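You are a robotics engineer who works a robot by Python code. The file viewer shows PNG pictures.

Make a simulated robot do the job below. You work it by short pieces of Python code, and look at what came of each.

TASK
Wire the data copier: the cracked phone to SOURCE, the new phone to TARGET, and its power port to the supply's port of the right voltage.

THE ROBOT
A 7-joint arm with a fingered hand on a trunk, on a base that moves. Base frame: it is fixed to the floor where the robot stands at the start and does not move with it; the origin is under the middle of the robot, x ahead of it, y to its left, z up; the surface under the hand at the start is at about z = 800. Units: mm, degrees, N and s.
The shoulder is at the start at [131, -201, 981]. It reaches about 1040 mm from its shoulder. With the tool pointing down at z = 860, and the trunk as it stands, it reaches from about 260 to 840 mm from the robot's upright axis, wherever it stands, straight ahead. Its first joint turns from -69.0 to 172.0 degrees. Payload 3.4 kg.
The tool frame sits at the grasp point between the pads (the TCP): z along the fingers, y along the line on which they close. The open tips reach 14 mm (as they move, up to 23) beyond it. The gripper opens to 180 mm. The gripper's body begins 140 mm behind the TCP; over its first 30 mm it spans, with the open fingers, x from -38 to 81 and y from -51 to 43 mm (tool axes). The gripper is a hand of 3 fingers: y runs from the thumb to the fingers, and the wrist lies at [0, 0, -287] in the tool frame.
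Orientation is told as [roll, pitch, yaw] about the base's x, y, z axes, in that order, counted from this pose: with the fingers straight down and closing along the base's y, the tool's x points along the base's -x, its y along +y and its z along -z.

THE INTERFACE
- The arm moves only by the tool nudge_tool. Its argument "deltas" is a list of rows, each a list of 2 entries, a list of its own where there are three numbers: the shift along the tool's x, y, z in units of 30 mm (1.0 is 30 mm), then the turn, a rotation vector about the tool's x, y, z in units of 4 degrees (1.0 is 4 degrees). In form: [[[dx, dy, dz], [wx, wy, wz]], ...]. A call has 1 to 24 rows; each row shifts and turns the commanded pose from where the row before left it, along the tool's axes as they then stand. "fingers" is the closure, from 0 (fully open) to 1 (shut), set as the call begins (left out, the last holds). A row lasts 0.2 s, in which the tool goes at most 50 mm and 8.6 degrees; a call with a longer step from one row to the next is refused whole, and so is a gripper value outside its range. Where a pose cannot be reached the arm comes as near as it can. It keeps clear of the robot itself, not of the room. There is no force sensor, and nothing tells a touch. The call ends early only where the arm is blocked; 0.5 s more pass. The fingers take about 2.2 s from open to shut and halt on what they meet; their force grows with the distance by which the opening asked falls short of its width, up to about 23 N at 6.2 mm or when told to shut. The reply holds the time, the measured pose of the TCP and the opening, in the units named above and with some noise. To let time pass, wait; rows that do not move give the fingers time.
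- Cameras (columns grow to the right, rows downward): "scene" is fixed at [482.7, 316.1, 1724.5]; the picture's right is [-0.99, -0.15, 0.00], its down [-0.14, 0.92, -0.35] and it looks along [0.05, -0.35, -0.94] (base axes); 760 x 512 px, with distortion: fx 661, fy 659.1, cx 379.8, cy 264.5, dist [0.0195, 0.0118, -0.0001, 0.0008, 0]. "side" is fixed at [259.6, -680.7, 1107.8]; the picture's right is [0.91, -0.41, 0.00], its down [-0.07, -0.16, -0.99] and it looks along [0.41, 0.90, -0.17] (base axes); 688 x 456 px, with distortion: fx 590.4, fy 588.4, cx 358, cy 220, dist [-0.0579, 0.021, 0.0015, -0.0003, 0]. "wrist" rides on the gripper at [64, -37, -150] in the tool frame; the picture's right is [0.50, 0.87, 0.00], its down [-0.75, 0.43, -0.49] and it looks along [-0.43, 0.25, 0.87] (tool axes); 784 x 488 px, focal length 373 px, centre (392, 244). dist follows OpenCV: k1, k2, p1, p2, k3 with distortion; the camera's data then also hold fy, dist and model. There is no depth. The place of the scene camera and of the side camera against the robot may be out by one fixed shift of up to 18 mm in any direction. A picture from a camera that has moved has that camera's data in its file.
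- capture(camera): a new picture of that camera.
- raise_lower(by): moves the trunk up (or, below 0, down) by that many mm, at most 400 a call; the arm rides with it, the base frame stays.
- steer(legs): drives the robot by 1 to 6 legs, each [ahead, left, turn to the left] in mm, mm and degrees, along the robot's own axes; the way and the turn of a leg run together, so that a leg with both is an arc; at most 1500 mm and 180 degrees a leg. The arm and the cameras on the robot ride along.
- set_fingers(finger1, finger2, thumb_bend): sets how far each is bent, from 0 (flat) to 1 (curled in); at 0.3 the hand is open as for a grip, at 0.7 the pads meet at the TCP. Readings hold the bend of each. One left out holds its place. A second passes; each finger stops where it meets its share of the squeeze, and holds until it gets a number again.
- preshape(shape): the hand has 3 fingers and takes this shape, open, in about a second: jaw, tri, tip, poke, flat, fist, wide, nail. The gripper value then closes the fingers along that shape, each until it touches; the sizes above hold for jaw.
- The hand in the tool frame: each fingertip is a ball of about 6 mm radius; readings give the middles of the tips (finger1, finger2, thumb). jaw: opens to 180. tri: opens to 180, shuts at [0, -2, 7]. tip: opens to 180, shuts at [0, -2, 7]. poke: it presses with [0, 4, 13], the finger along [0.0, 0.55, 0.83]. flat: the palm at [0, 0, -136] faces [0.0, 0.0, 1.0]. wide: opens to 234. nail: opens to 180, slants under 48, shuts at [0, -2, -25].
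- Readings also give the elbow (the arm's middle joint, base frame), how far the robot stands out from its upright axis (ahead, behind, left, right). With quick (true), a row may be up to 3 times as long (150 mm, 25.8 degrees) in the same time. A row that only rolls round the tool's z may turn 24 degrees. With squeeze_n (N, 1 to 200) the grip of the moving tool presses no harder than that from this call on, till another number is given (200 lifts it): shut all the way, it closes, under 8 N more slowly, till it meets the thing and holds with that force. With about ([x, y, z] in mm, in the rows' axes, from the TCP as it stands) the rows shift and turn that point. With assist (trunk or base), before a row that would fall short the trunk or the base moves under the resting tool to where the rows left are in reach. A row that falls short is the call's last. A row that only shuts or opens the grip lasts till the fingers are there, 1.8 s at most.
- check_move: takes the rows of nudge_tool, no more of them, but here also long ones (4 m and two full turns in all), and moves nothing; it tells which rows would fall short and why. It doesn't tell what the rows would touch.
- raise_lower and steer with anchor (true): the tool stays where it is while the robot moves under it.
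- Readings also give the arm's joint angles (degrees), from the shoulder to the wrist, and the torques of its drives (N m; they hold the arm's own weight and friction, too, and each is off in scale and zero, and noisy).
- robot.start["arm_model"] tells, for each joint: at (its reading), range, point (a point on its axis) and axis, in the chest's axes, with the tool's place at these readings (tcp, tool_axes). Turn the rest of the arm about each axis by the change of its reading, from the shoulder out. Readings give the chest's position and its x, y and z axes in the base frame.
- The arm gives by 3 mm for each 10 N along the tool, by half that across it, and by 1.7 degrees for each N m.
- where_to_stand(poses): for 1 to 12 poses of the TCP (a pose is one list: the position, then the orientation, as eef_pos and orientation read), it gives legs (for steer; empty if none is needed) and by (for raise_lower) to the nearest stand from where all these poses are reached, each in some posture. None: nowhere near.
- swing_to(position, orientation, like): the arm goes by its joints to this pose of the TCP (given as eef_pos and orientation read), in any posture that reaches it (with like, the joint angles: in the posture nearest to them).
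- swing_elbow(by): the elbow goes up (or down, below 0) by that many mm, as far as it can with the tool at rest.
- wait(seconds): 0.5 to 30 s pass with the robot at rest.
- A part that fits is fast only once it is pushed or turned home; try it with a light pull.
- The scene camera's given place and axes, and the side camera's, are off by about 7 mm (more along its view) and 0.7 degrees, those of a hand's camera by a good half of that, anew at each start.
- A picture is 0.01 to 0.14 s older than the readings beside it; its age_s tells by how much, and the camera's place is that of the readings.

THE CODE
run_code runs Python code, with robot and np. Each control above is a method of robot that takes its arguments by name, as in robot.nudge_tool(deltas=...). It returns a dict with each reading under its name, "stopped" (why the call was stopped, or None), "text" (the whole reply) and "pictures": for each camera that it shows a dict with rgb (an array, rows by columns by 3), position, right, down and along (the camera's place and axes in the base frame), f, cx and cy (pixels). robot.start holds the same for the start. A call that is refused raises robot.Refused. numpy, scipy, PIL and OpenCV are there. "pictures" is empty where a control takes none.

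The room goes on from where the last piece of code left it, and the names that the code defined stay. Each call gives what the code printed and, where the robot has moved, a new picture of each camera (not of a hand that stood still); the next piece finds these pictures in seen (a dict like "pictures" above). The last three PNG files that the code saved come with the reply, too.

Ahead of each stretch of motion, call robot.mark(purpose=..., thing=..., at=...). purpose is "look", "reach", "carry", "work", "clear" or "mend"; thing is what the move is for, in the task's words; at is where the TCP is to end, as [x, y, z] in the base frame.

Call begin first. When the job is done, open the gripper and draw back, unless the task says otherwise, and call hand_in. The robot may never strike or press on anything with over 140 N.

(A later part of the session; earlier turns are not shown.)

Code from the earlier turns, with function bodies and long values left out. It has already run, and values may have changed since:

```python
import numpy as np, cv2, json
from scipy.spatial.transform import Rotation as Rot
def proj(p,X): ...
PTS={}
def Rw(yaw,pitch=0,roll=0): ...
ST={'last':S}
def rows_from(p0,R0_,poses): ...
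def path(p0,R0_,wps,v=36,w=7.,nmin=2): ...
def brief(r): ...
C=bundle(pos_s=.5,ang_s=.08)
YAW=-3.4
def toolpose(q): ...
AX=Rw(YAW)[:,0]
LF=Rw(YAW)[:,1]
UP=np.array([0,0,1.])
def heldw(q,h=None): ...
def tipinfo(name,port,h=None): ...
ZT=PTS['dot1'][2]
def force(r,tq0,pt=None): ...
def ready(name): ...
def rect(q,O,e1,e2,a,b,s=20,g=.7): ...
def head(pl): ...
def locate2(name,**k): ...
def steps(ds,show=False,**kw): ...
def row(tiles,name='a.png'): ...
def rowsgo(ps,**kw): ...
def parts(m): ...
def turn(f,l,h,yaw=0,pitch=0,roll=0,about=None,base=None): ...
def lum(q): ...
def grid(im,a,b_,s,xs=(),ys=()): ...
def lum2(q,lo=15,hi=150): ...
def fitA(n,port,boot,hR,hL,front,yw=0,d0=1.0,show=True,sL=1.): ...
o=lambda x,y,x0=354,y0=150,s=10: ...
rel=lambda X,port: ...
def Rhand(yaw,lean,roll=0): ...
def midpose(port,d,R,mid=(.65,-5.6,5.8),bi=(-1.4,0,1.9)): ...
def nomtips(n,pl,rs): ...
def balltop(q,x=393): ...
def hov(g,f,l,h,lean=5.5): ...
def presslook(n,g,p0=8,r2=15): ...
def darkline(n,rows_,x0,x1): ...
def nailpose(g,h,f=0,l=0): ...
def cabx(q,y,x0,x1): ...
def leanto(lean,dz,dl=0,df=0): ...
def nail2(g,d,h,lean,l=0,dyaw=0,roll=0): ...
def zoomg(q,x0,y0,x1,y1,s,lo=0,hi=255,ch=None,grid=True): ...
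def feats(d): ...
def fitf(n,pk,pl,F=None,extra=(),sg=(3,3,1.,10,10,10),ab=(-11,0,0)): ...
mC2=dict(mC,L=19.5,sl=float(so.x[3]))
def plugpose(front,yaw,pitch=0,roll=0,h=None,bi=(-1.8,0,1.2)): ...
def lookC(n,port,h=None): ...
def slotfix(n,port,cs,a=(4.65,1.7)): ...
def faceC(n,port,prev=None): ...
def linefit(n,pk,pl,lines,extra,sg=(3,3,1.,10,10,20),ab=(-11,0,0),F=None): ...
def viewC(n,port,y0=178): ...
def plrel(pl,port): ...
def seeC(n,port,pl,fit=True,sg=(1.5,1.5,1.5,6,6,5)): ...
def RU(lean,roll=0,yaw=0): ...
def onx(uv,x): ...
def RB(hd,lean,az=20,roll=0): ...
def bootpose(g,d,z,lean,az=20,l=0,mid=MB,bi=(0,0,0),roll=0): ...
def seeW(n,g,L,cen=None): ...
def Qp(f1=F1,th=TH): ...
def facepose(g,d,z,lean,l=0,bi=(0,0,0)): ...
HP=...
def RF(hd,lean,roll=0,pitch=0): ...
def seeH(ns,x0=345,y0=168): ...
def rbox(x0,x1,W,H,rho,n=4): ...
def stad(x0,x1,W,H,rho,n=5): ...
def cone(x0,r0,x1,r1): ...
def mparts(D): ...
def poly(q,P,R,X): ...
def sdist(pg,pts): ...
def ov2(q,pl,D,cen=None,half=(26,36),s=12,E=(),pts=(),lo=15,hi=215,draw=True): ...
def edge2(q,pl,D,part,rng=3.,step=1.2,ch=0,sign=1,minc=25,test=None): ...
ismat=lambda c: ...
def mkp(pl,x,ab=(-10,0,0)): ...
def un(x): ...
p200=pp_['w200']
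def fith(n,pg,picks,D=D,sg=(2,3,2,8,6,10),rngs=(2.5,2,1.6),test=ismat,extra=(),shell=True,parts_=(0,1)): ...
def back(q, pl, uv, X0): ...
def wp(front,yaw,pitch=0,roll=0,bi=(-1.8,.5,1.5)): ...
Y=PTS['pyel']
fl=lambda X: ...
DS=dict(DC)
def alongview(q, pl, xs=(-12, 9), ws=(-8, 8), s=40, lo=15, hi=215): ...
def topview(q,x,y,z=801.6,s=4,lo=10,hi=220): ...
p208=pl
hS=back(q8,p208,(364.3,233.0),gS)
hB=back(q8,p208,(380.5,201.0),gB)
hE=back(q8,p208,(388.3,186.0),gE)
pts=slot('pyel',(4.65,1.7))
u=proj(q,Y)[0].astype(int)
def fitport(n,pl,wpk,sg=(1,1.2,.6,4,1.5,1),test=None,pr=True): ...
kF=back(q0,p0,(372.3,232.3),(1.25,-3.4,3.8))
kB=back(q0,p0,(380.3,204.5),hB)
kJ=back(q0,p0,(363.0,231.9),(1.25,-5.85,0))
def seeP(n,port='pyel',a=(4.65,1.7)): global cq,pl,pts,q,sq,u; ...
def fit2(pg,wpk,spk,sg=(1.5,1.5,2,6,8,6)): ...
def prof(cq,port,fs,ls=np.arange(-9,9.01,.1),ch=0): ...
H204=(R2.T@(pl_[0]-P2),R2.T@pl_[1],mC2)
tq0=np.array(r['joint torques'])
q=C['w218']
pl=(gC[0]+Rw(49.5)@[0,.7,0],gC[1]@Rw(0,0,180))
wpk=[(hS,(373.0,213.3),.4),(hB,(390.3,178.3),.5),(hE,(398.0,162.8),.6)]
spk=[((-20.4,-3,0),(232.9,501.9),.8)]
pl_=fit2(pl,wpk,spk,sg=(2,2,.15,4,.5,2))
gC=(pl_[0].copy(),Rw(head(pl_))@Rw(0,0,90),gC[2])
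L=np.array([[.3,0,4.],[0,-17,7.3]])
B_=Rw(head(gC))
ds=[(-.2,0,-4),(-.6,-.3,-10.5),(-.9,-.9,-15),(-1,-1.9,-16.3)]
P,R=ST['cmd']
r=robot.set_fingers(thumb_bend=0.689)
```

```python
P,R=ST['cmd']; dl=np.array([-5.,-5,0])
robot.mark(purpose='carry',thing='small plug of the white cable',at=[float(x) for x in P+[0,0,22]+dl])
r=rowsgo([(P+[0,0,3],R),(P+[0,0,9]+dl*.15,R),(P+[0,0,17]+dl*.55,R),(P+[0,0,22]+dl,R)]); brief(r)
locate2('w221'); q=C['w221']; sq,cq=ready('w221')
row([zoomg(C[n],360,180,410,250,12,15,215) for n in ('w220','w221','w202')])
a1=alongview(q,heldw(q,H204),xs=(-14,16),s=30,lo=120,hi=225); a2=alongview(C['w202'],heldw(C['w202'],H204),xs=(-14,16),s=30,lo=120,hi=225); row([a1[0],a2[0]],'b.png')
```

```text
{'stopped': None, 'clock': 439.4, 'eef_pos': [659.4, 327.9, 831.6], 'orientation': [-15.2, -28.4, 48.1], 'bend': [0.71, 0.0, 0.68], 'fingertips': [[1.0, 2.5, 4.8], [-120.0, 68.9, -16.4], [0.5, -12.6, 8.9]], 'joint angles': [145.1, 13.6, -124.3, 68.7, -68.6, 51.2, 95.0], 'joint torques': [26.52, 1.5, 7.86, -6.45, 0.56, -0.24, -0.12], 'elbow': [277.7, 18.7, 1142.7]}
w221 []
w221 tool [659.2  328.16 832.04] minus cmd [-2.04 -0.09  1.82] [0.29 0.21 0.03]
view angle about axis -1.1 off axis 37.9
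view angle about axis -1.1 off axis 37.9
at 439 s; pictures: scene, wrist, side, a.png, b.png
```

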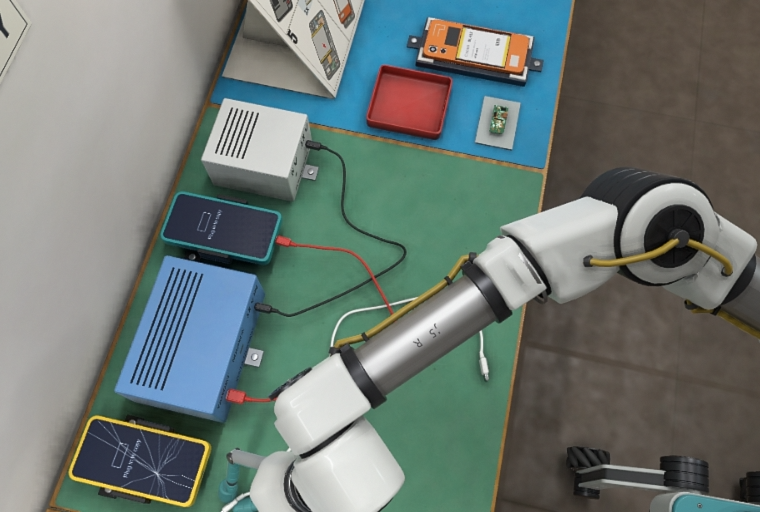

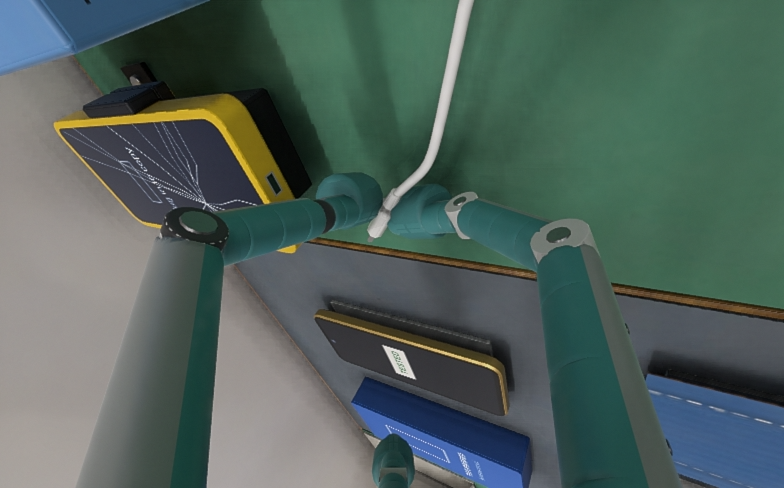

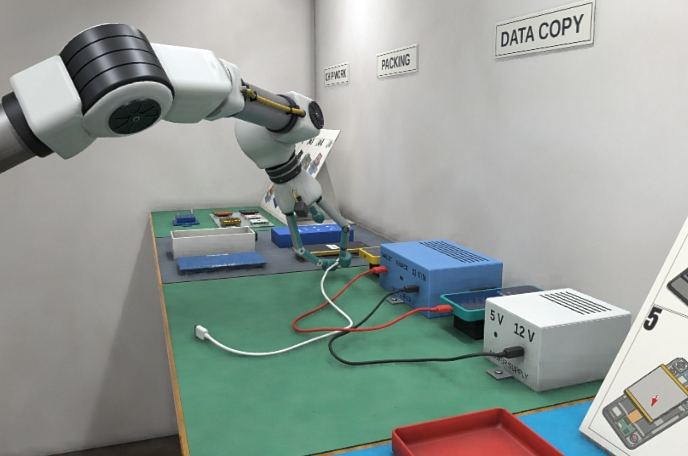

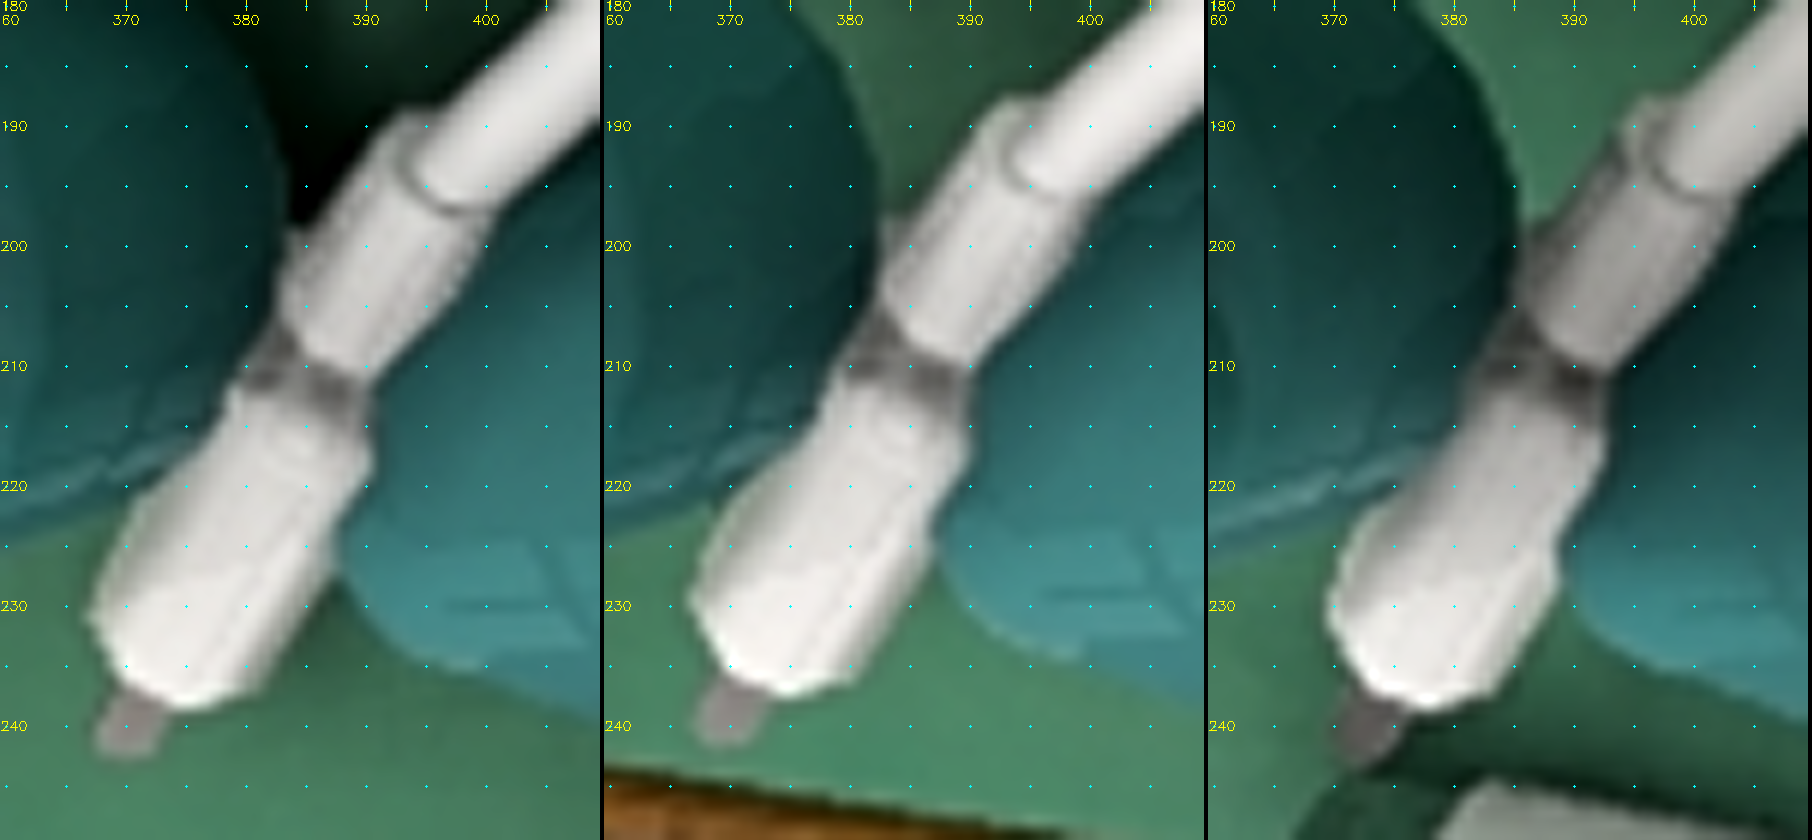

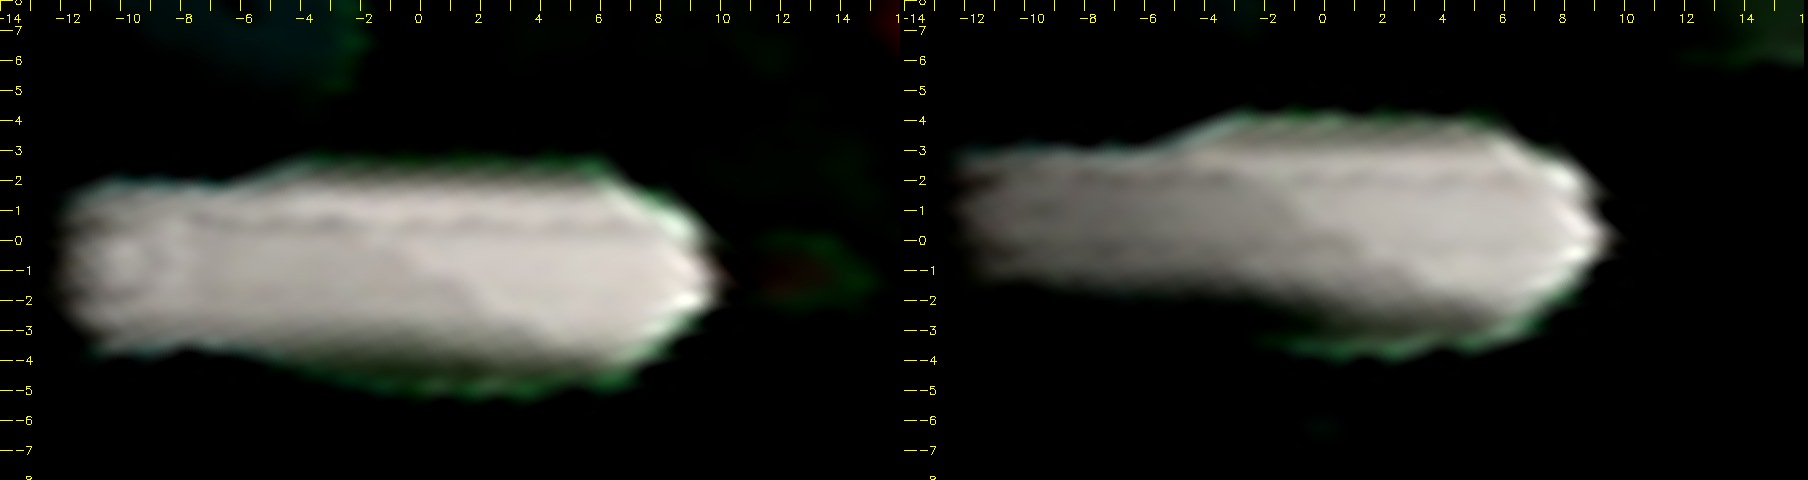

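```python
pl=heldw(q,H204); pl_=mkp((pl[0]-pl[1][:,2]*1.5,pl[1]),[0,0,0,0,0,-4.0],ab=(0,0,0)); P2,R2=toolpose(q)
HELD=(R2.T@(pl_[0]-P2),R2.T@pl_[1],mC2); KN=np.array([0,-52,-69.]); print(HELD[1][:,2].round(3),Rot.from_matrix(pl_[1]).as_euler('ZYX',degrees=True),pl_[0])
for pi,ro in ((6,-3),(7,-3),(7,-4),(8,-3)):
    P_,R_=wp(Y-Rw(YAW,pi)@[7.8,0,0],YAW,pi,ro,bi=(0,0,0)); print(pi,ro,'knuckle',(P_+R_@KN).round(1),'f2',(P_+R_@HP['f2tip']).round(0),'thB',(P_+R_@HP['thB']).round(0))
P,R=ST['cmd']; bi=(-.8,.8,2.8)
W=[wp((670,321,848),33,2,-70,bi),wp((676,308,855),11,5,-36,bi),wp(Y-AX*19+UP*6,YAW,7,-3.5,bi)]
pp=path(P,R,W,36,7.6); print(len(pp))
hp=np.array([KN,HP['thB'],HP['f1K2'],HP['f2tip'],HP['cam'],HELD[0]+HELD[1][:,0]*7.8])
for p_,R_ in pp[::2]+pp[-1:]: print((p_+hp@R_.T).round(0).astype(int).tolist())
cm=robot.check_move(deltas=rows_from(P,R,pp+[wp(Y-AX*2,YAW,7,-3.5,bi)]))['text']; print(cm)
assert 'every row is in reach' in cm and min((p_+R_@HP['f2tip'])[2] for p_,R_ in pp[5:])>900
robot.mark(purpose='carry',thing='small plug of the white cable',at=[float(x) for x in pp[-1][0]])
r=rowsgo(pp); brief(r); tq0=np.array(r['joint torques'])
seeP('w222')
```

```text
[ 0.07  0.99 -0.12] [ 47.97   0.01 -99.4 ] [674.17 336.03 826.8 ]
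6 -3 knuckle [640.9 232.6 812.7] f2 [796. 228. 902.] thB [612. 178. 845.]
7 -3 knuckle [640.4 232.7 813.8] f2 [797. 228. 900.] thB [613. 178. 847.]
7 -4 knuckle [640.6 232.1 815.1] f2 [797. 229. 901.] thB [613. 178. 849.]
8 -3 knuckle [640.  232.7 815. ] f2 [798. 228. 898.] thB [613. 178. 848.]
17
[[660, 276, 902], [615, 278, 956], [623, 317, 839], [683, 452, 890], [572, 232, 938], [681, 340, 827]]
[[660, 260, 904], [624, 259, 964], [620, 314, 854], [701, 434, 913], [574, 220, 947], [679, 333, 837]]
[[660, 245, 902], [633, 237, 965], [620, 310, 868], [724, 409, 930], [576, 207, 951], [677, 326, 844]]
[[655, 232, 892], [633, 215, 956], [622, 307, 875], [744, 378, 941], [572, 196, 944], [678, 320, 848]]
[[648, 223, 881], [630, 197, 943], [626, 303, 881], [763, 344, 945], [565, 189, 934], [681, 314, 851]]
[[641, 219, 868], [623, 185, 926], [631, 300, 886], [777, 309, 940], [558, 187, 923], [684, 309, 852]]
[[635, 220, 849], [614, 176, 899], [636, 296, 884], [782, 275, 933], [550, 187, 899], [689, 305, 851]]
[[631, 226, 828], [606, 175, 868], [642, 292, 879], [786, 244, 916], [543, 193, 873], [696, 302, 846]]
[[630, 232, 817], [602, 178, 850], [646, 290, 875], [786, 228, 903], [541, 199, 859], [700, 301, 843]]
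[[630, 232, 817], [602, 178, 850], [646, 290, 875], [786, 228, 903], [541, 199, 859], [700, 301, 843]]
every row is in reach
fingertips at the last pose, as now bent (base frame): [[695.0, 301.0, 849.0], [803.0, 227.0, 898.0], [694.0, 301.0, 834.0]]
{'stopped': None, 'clock': 443.2, 'eef_pos': [676.7, 295.7, 854.0], 'orientation': [76.9, 8.8, -32.1], 'bend': [0.71, 0.0, 0.68], 'fingertips': [[1.0, 2.5, 4.8], [-120.0, 68.9, -16.4], [0.5, -12.6, 8.9]], 'joint angles': [104.1, 42.9, -89.3, 80.9, -23.0, 21.9, 111.4], 'joint torques': [24.81, 1.9, 10.33, 0.45, 0.46, -0.14, -0.09], 'elbow': [241.2, -156.2, 909.1]}
w222 [('cAR', 0.99, [-1.4, -0.3])]
cost 2.4 n 1
w222 tool [676.   298.07 853.73] minus cmd [-0.46  1.53  2.71] [ 0.25 -0.09 -0.05]
tip: gap 10.94 left 0.77 up 5.01 ypr [-0.02  6.93 -3.24]
at 443 s; pictures: scene, wrist, side, a.png, b.png
```

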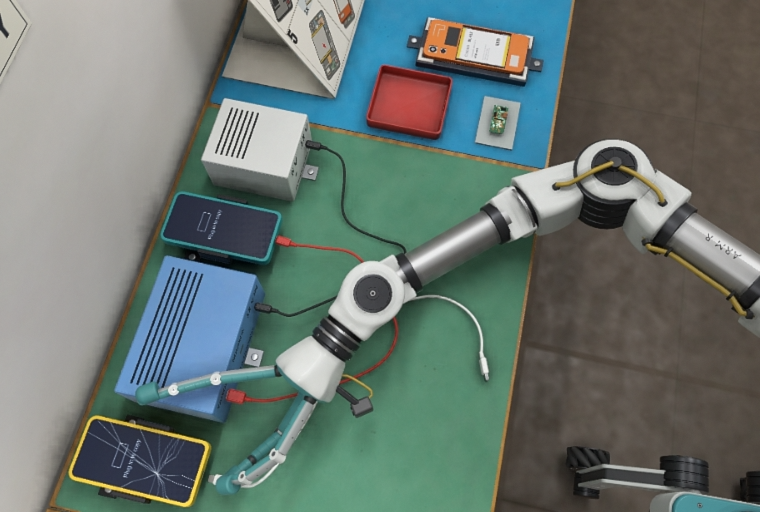

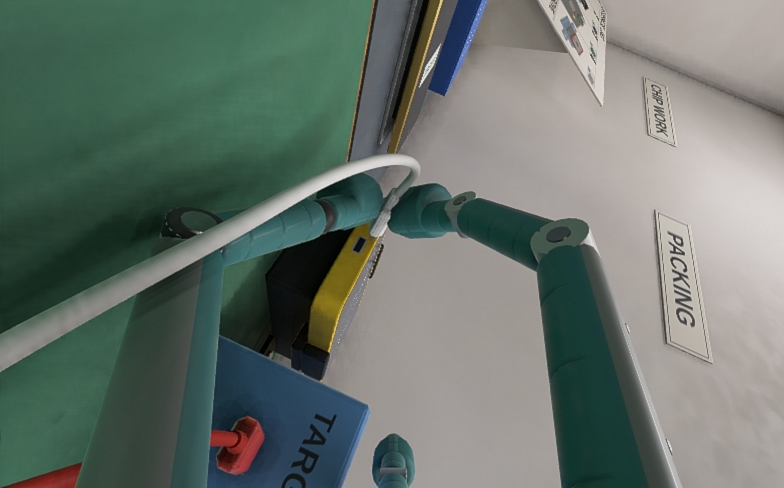

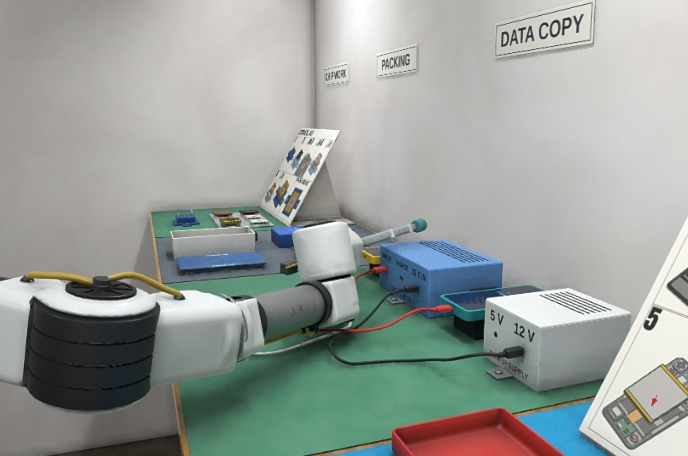

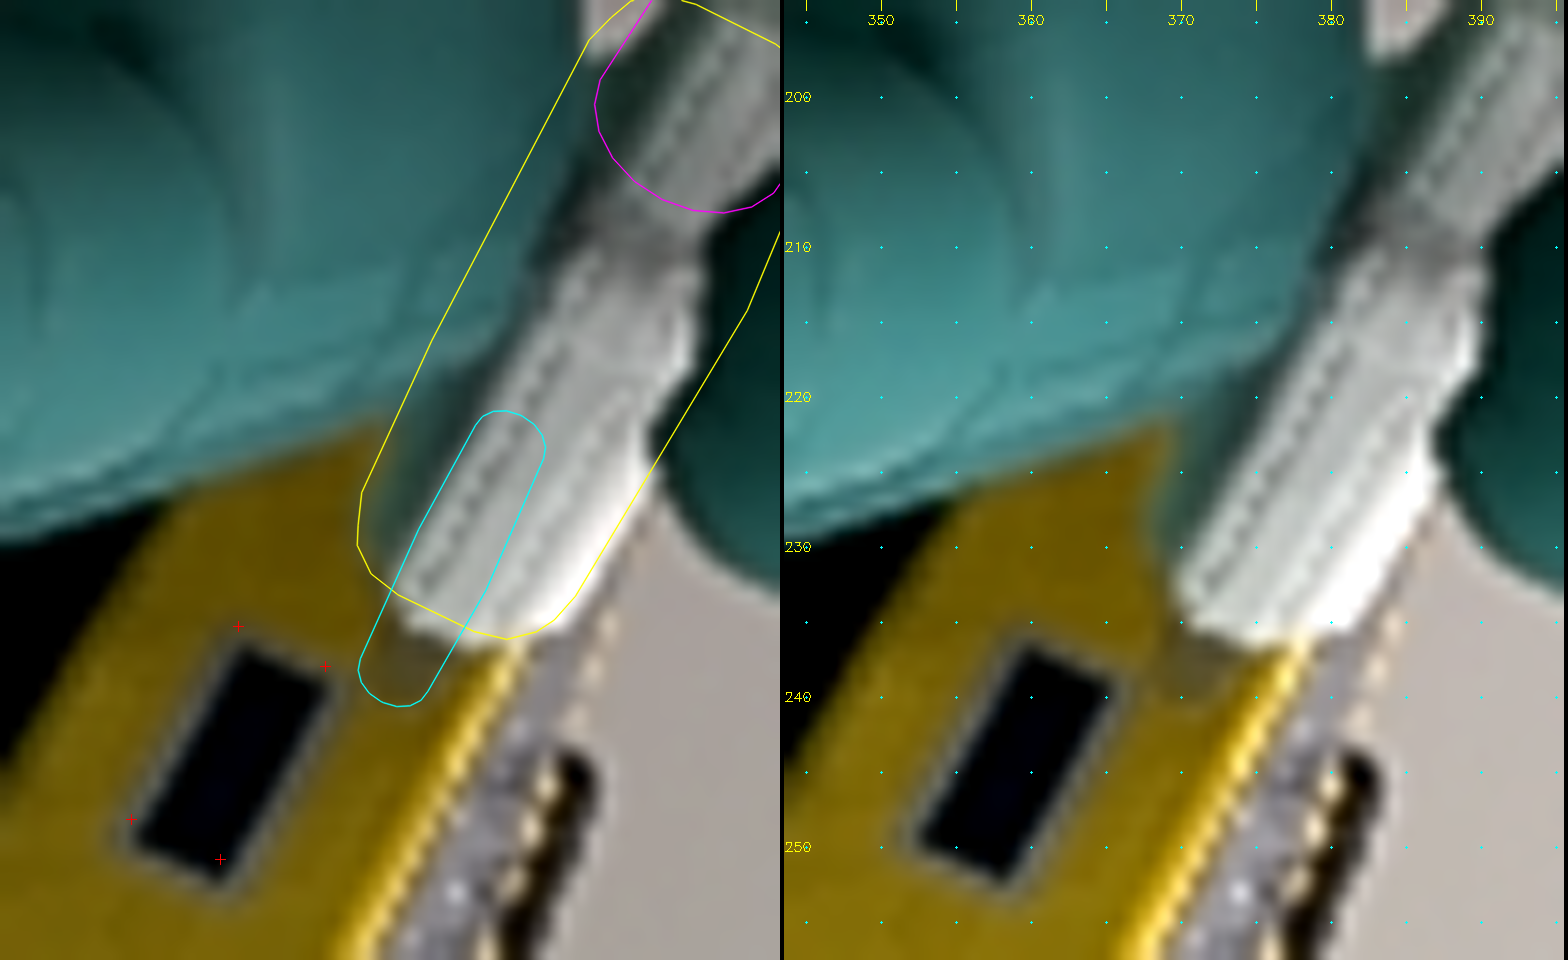

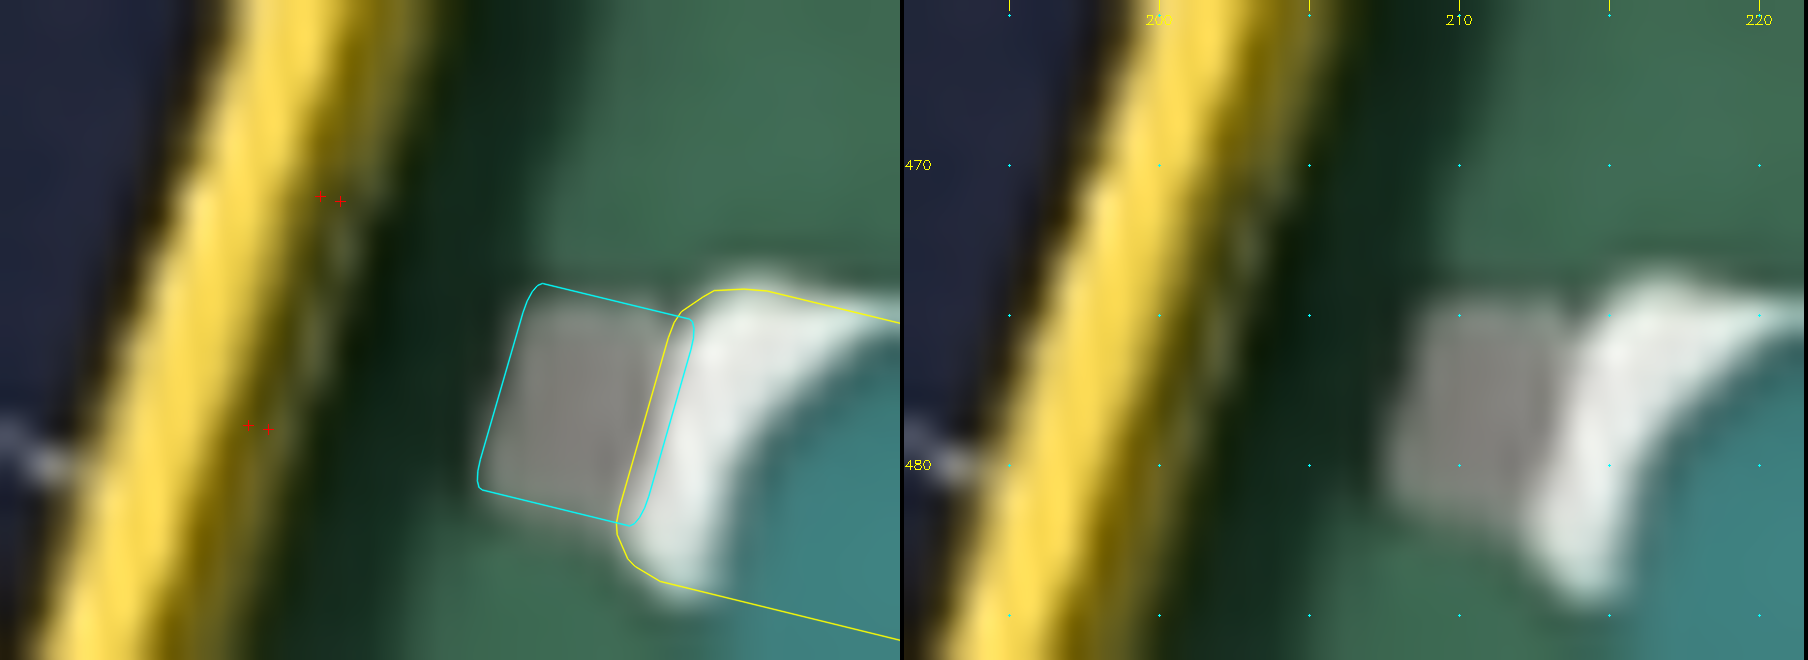

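```python
slotfix('w222','pyel',[(352.2,249.9),(359.9,236.4),(358.1,252.5),(365.7,239.1)])
pl=heldw(q)
prof(cq,'pyel',[(-13,5),(-14,5),(-15,5.3),(-16,5.4),(-19.5,6),(-20.5,6)])
wpk=[((7.3,-3.6,0),(370.3,238.5),.4),(kJ,(373.0,235.8),.4),(kF,(381.0,235.3),.6),(kB,(386.6,208.7),.6),((1.25,-3.4,-3.8),(367.8,229.5),.6)]
spk=[((7.8,-4.15,0),(208.8,474.3),.4),((7.8,4.15,0),(207.2,481.3),.4),((1.25,0,3.8),(213.3,479.0),.5),((-1,-5.9,1),(217.0,473.6),.5),((0,5.9,1),(214.2,484.6),.5)]
pl_=fit2(pl[:2],wpk,spk,sg=(1,1,.6,2,1.5,1))
P2,R2=toolpose(q); HELD=(R2.T@(pl_[0]-P2),R2.T@pl_[1],mC2); tipinfo('w222','pyel')
row([ov2(q,pl_,DS,cen=u+[14,-12],half=(24,24),s=18,pts=pts,hi=190),ov2(cq,pl_,DS,cen=(210,477),half=(13,11),s=36,pts=pts,hi=220)])
a1=alongview(q,pl_,xs=(-14,16),s=40); row([a1[0]],'b.png')
print('knuckle',(P2+R2@KN).round(1))
print(proj(q,P2+R2@np.array([[7,-52,-69],[7,-56,-70]])).round(1))
```

```text
slot px off [[-0.1, 1.8], [0.5, 1.1], [-0.1, 1.7], [0.5, 1.2]]
f -13 edges -3.10 5.40 centre 1.15 width 8.50 peak 136.0
f -14 edges -3.30 5.40 centre 1.05 width 8.70 peak 138.0
f -15 edges -3.70 5.40 centre 0.85 width 9.10 peak 143.0
f -16 edges -3.40 5.60 centre 1.10 width 9.00 peak 146.0
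f -19.5 edges -5.60 6.90 centre 0.65 width 12.50 peak 236.0
f -20.5 edges -5.60 7.20 centre 0.80 width 12.80 peak 230.0
y [-0.43 -0.55  0.53  2.42  0.35 -0.12] sd [0.39 0.35 0.19 1.01 0.71 0.97] res [ 0.9  0.6 -2.4  0.7  0.5  0.2  0.1 -0.7 -1.1 -0.5  2.8  0.9  2.5  0.8 -0.9  0.1 -0.8  1.7 -1.6 -0.8]
tip: gap 11.78 left 1.47 up 5.03 ypr [ 2.38  7.28 -3.36]
view angle about axis -5.5 off axis 35.5
knuckle [629.2 234.5 818.7]
Traceback (most recent call last):
  File "code410", line 11, in <module>
    print(proj(q,P2+R2@np.array([[7,-52,-69],[7,-56,-70]])).round(1))
                    ~~^~~~~~~~~~~~~~~~~~~~~~~~~~~~~~~~~~~~
ValueError: matmul: Input operand 1 has a mismatch in its core dimension 0, with gufunc signature (n?,k),(k,m?)->(n?,m?) (size 2 is different from 3)
at 443 s; pictures: a.png, b.png
```

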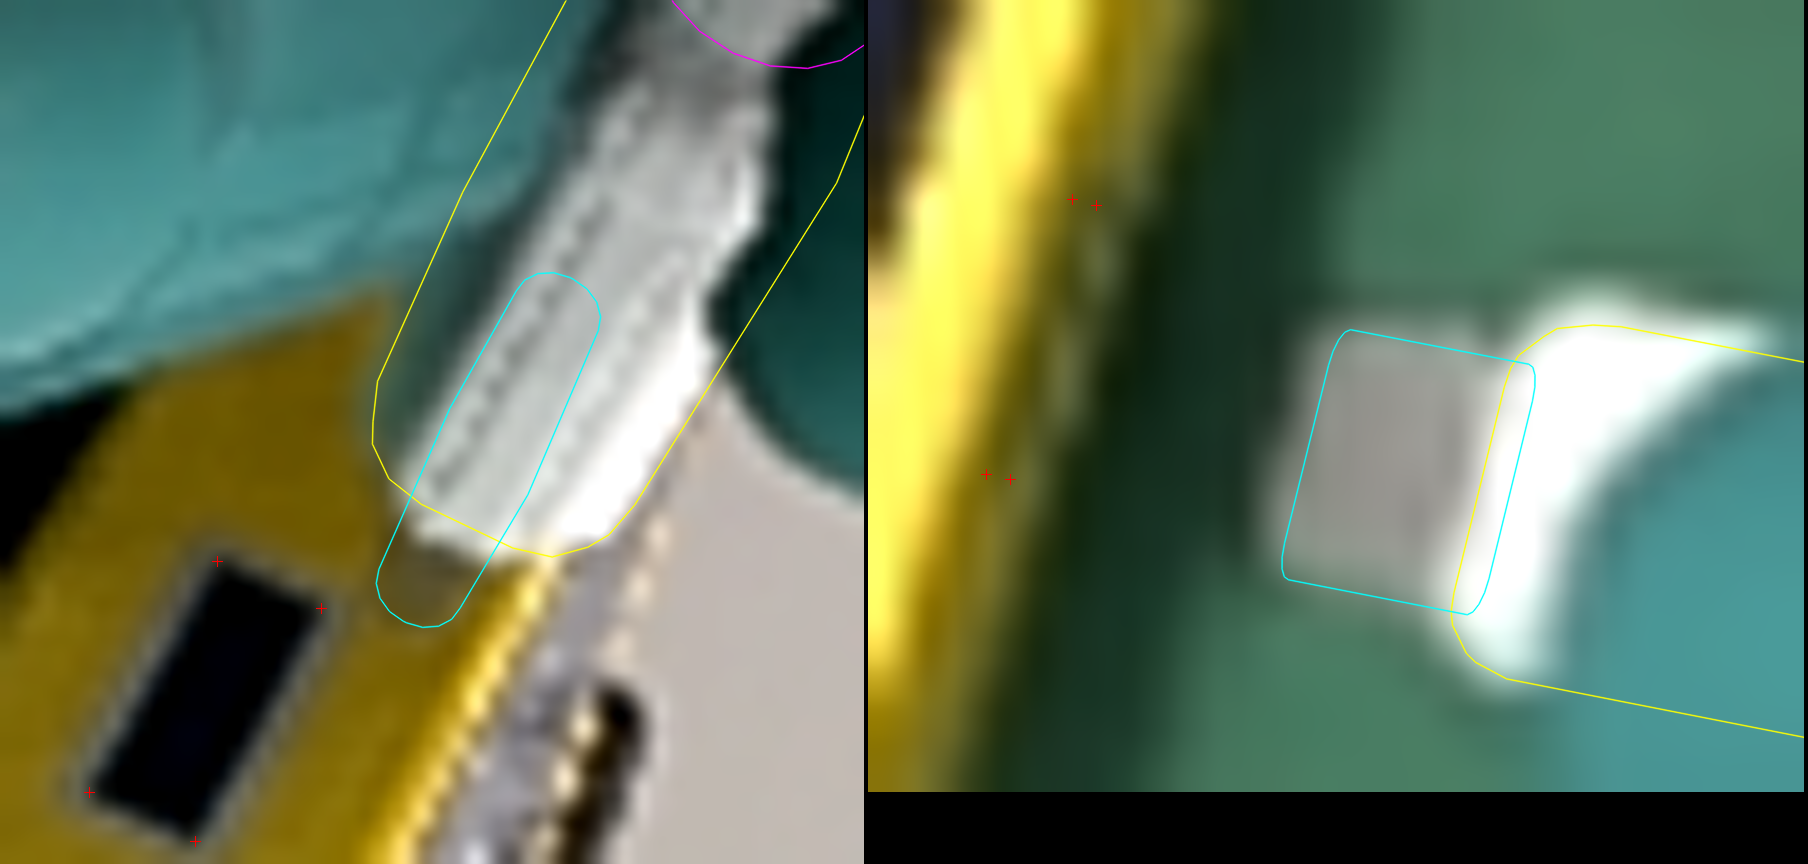

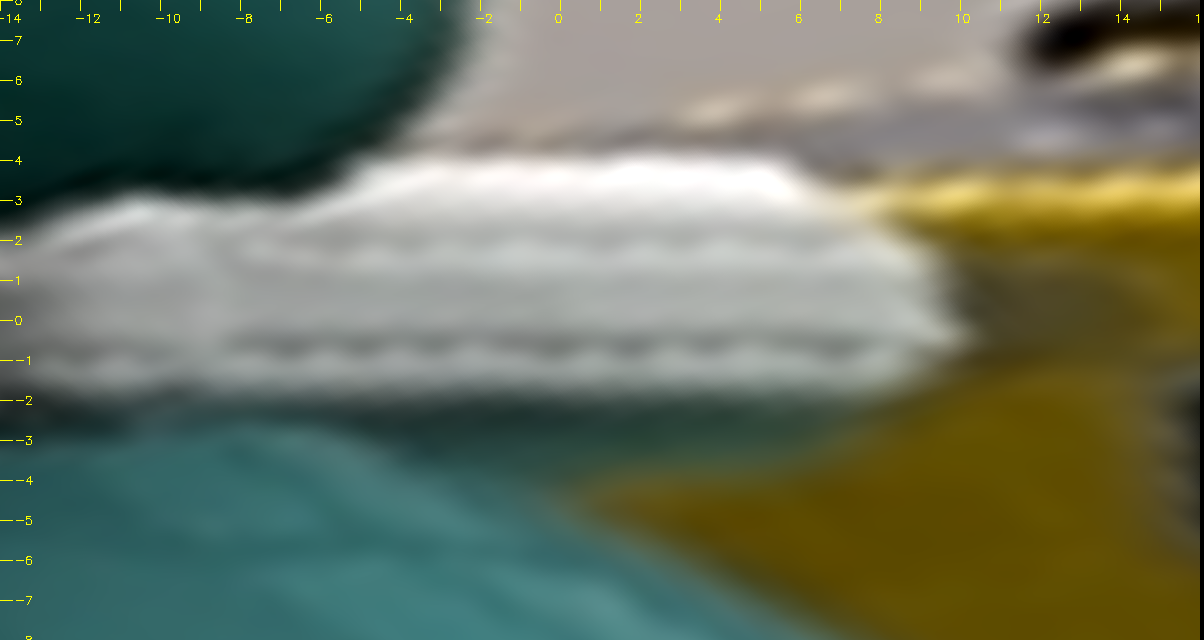

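```python
b0=ST['cmd']
ps=[turn(1.5,-.4,-1.6,yaw=-.6,base=b0),turn(4,-1.1,-3.8,yaw=-1.4,base=b0),turn(6.5,-1.5,-4.9,yaw=-1.8,base=b0),turn(8.5,-1.5,-4.9,yaw=-1.8,base=b0)]
robot.mark(purpose='carry',thing='small plug of the white cable',at=[float(x) for x in ps[-1][0]])
r=rowsgo(ps); brief(r); print('F',force(r,tq0))
seeP('w223'); prof(cq,'pyel',[(-4,.2),(-5,.3),(-6,.4),(-7,.5),(-11,1),(-12,1)])
```

```text
{'stopped': None, 'clock': 444.4, 'eef_pos': [684.3, 296.0, 847.7], 'orientation': [77.1, 8.9, -33.6], 'bend': [0.71, 0.0, 0.68], 'fingertips': [[1.0, 2.5, 4.8], [-120.0, 68.9, -16.4], [0.5, -12.6, 8.9]], 'joint angles': [103.4, 42.5, -89.1, 80.6, -22.9, 20.2, 111.3], 'joint torques': [25.03, 1.21, 10.26, -0.03, 0.43, -0.05, -0.07], 'elbow': [241.5, -151.7, 906.7]}
F [-0.08  0.06 -0.19]
w223 []
w223 tool [683.1  296.44 847.31] minus cmd [-1.63  1.18  1.19] [ 0.45 -0.04  0.17]
tip: gap 4.06 left -0.84 up -1.00 ypr [ 0.83  7.34 -3.16]
f -4 edges -4.10 3.90 centre -0.10 width 8.00 peak 85.0
f -5 edges -4.10 4.10 centre -0.00 width 8.20 peak 106.0
f -6 edges -4.20 4.20 centre -0.00 width 8.40 peak 115.0
f -7 edges -4.50 4.10 centre -0.20 width 8.60 peak 120.0
f -11 edges -5.60 5.30 centre -0.15 width 10.90 peak 222.0
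f -12 edges -5.80 6.20 centre 0.20 width 12.00 peak 228.0
at 444 s; pictures: scene, wrist, side, a.png, b.png
```

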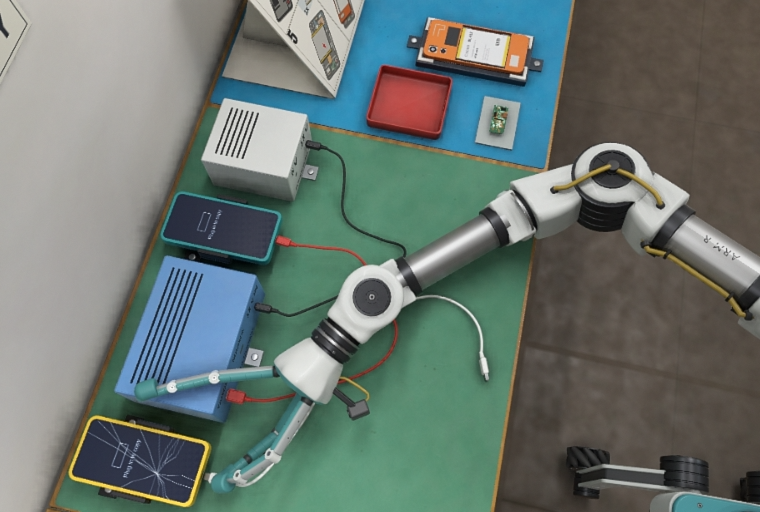

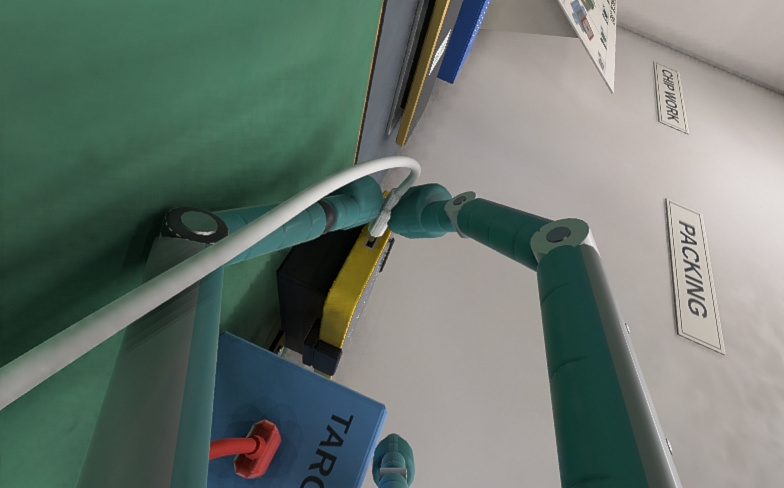

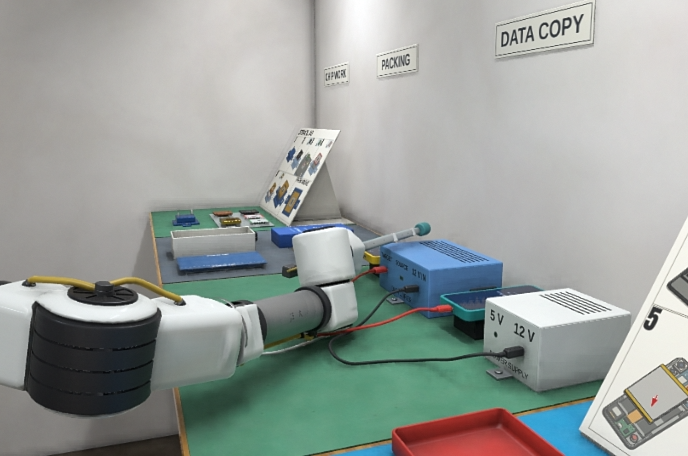

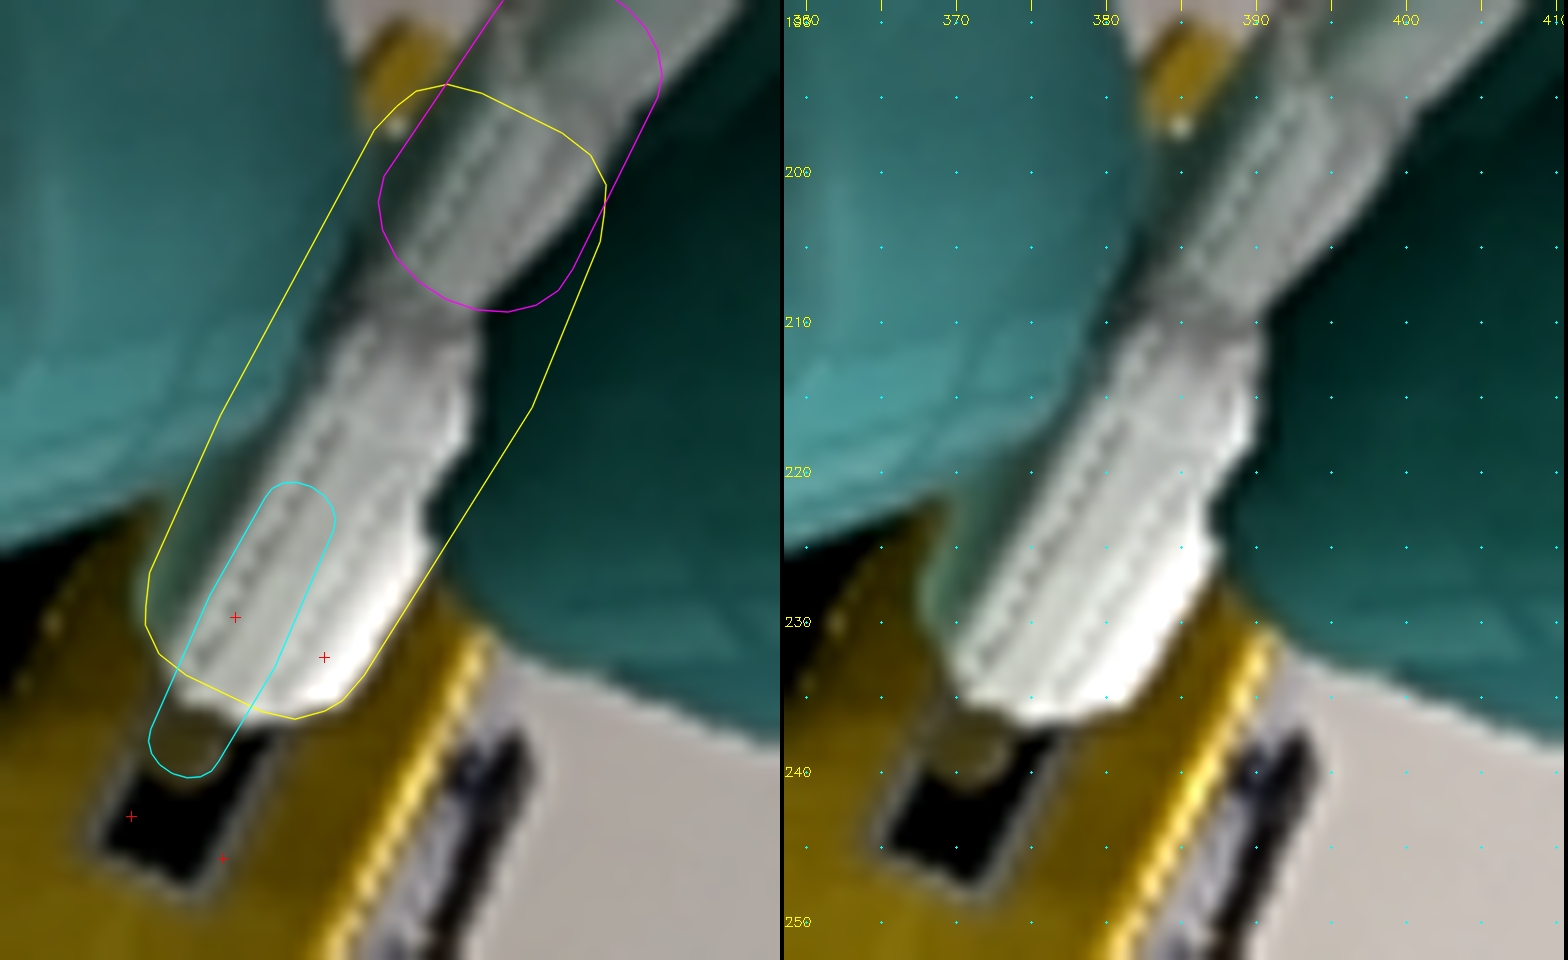

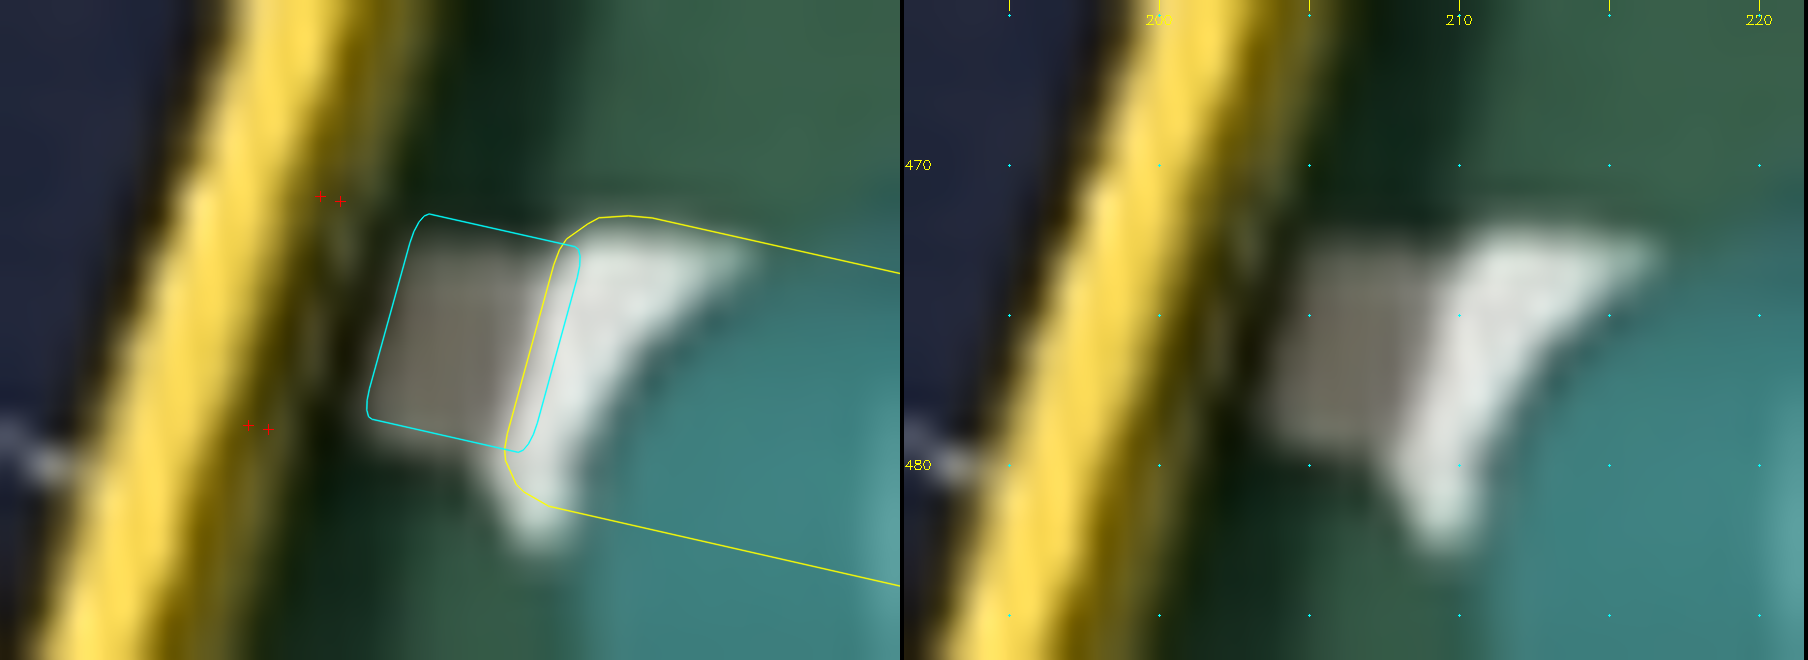

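```python
slotfix('w223','pyel',[(364.9,245.4),None,(371.0,248.0),None])
tipinfo('w223','pyel'); pl=heldw(q); P2,R2=toolpose(q); print('knuckle',(P2+R2@KN).round(1),'cam rel',((q['position']-Y)@Rw(YAW)).round(1))
def faceview(q,port,s=60):
    im=rect(lum(q),PTS[port],-LF,UP,(-8,8),(-4.5,4.5),s=s,g=.6); return im
row([ov2(q,pl,DS,cen=(371,240),half=(11,13),s=34,pts=pts,lo=5,hi=110),ov2(q,pl,DS,cen=(371,240),half=(11,13),s=34,lo=5,hi=110,draw=False)])
```

```text
slot px off [[-2.4, 2.4], [-2.4, 2.3]]
tip: gap 4.95 left 0.49 up -0.36 ypr [ 0.83  7.34 -3.16]
knuckle [634.1 235.1 813.1] cam rel [-159.5 -106.    15.5]
at 444 s; pictures: a.png
```

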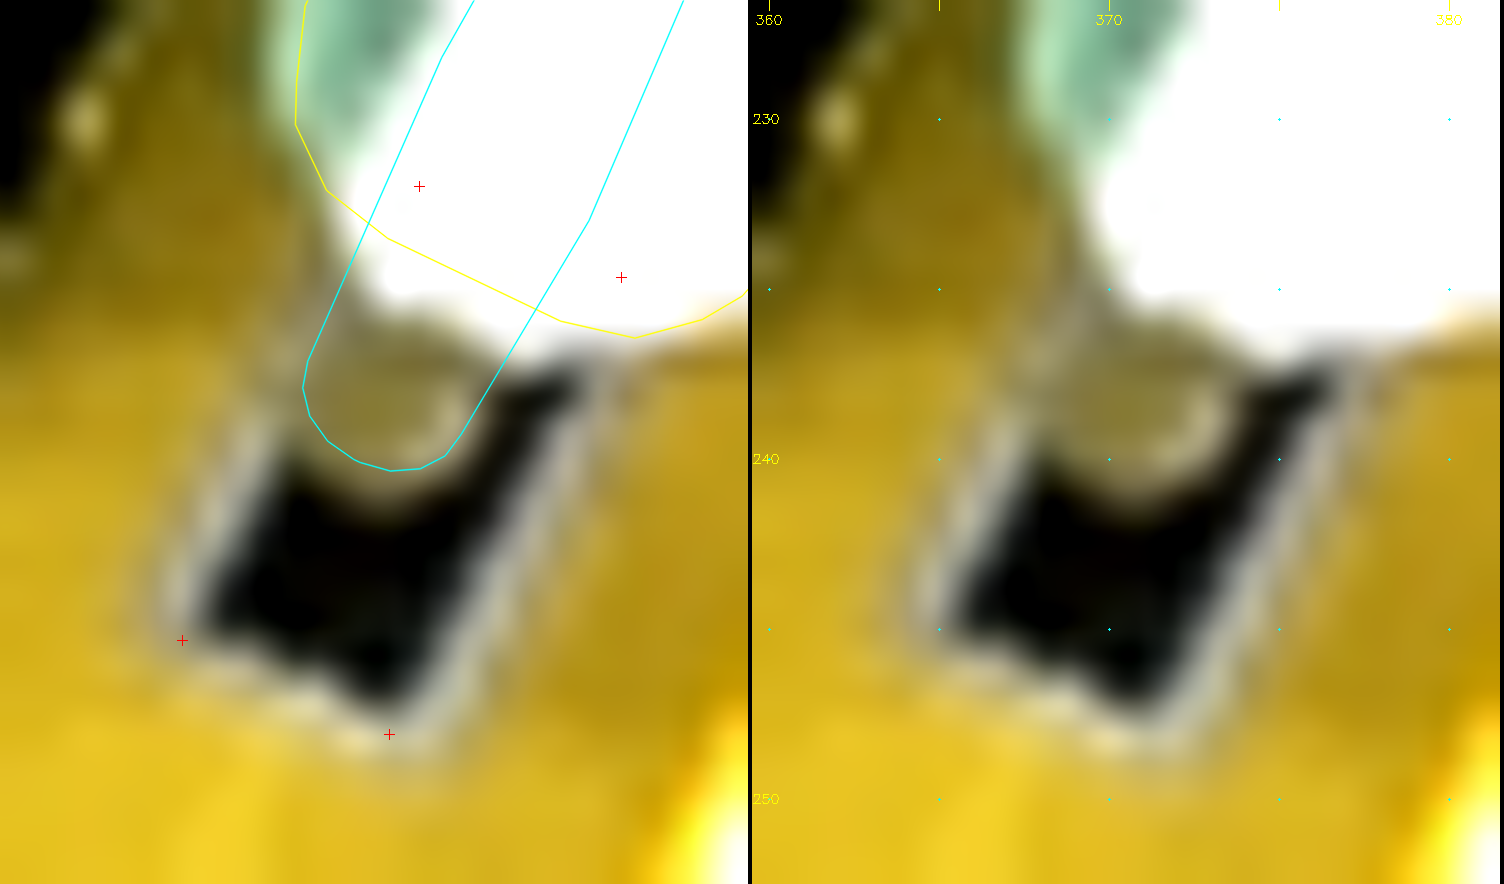

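```python
tq0=np.array(r['joint torques'])
robot.mark(purpose='work',thing='small plug of the white cable into the cracked phone',at=[float(x) for x in ST['cmd'][0]+AX*10])
r=steps([(1.2,-.4,.3),(2.5,-.4,.3)]); brief(r); print('F',force(r,tq0))
def seeQ(n,prev,port='pyel'):
    global q,sq,cq
    locate2(n); q=C[n]; sq,cq=ready(n); c0=ready(prev)[1]
    row([zoomg(C[m],360,218,386,252,26,5,130) for m in (prev,n)])
    row([zoomg(c_,196,467,220,487,36,15,230) for c_ in (c0,cq)],'b.png')
    row([zoomg(C[m],350,175,420,255,11,10,210,grid=False) for m in (prev,n)],'c.png')
seeQ('w224','w223'); prof(cq,'pyel',[(-2,.1),(-3,.2),(-4,.3),(-5,.4),(-8.5,1),(-9.5,1)])
```

```text
{'stopped': None, 'clock': 445.1, 'eef_pos': [686.2, 294.3, 847.4], 'orientation': [77.1, 8.9, -33.6], 'bend': [0.71, 0.0, 0.68], 'fingertips': [[1.0, 2.5, 4.8], [-120.0, 68.9, -16.4], [0.5, -12.6, 8.9]], 'joint angles': [103.4, 42.3, -89.0, 79.8, -22.7, 20.8, 111.1], 'joint torques': [24.37, 1.69, 10.59, -0.76, 0.44, -0.46, -0.13], 'elbow': [241.0, -150.3, 905.2]}
F [ 1.59 -0.02 -0.25]
w224 [('cAR', 0.97, [-1.5, -0.3])]
cost 2.9 n 1
w224 tool [685.09 295.58 848.72] minus cmd [-2.1   0.87  2.3 ] [ 0.46 -0.13  0.22]
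f -2 edges -5.10 3.30 centre -0.90 width 8.40 peak 79.0
f -3 edges -5.00 3.50 centre -0.75 width 8.50 peak 92.0
f -4 edges -5.00 3.50 centre -0.75 width 8.50 peak 105.0
f -5 edges -4.80 3.30 centre -0.75 width 8.10 peak 119.0
f -8.5 edges -6.20 5.10 centre -0.55 width 11.30 peak 229.0
f -9.5 edges -7.20 5.70 centre -0.75 width 12.90 peak 224.0
at 445 s; pictures: scene, wrist, side, a.png, b.png, c.png
```

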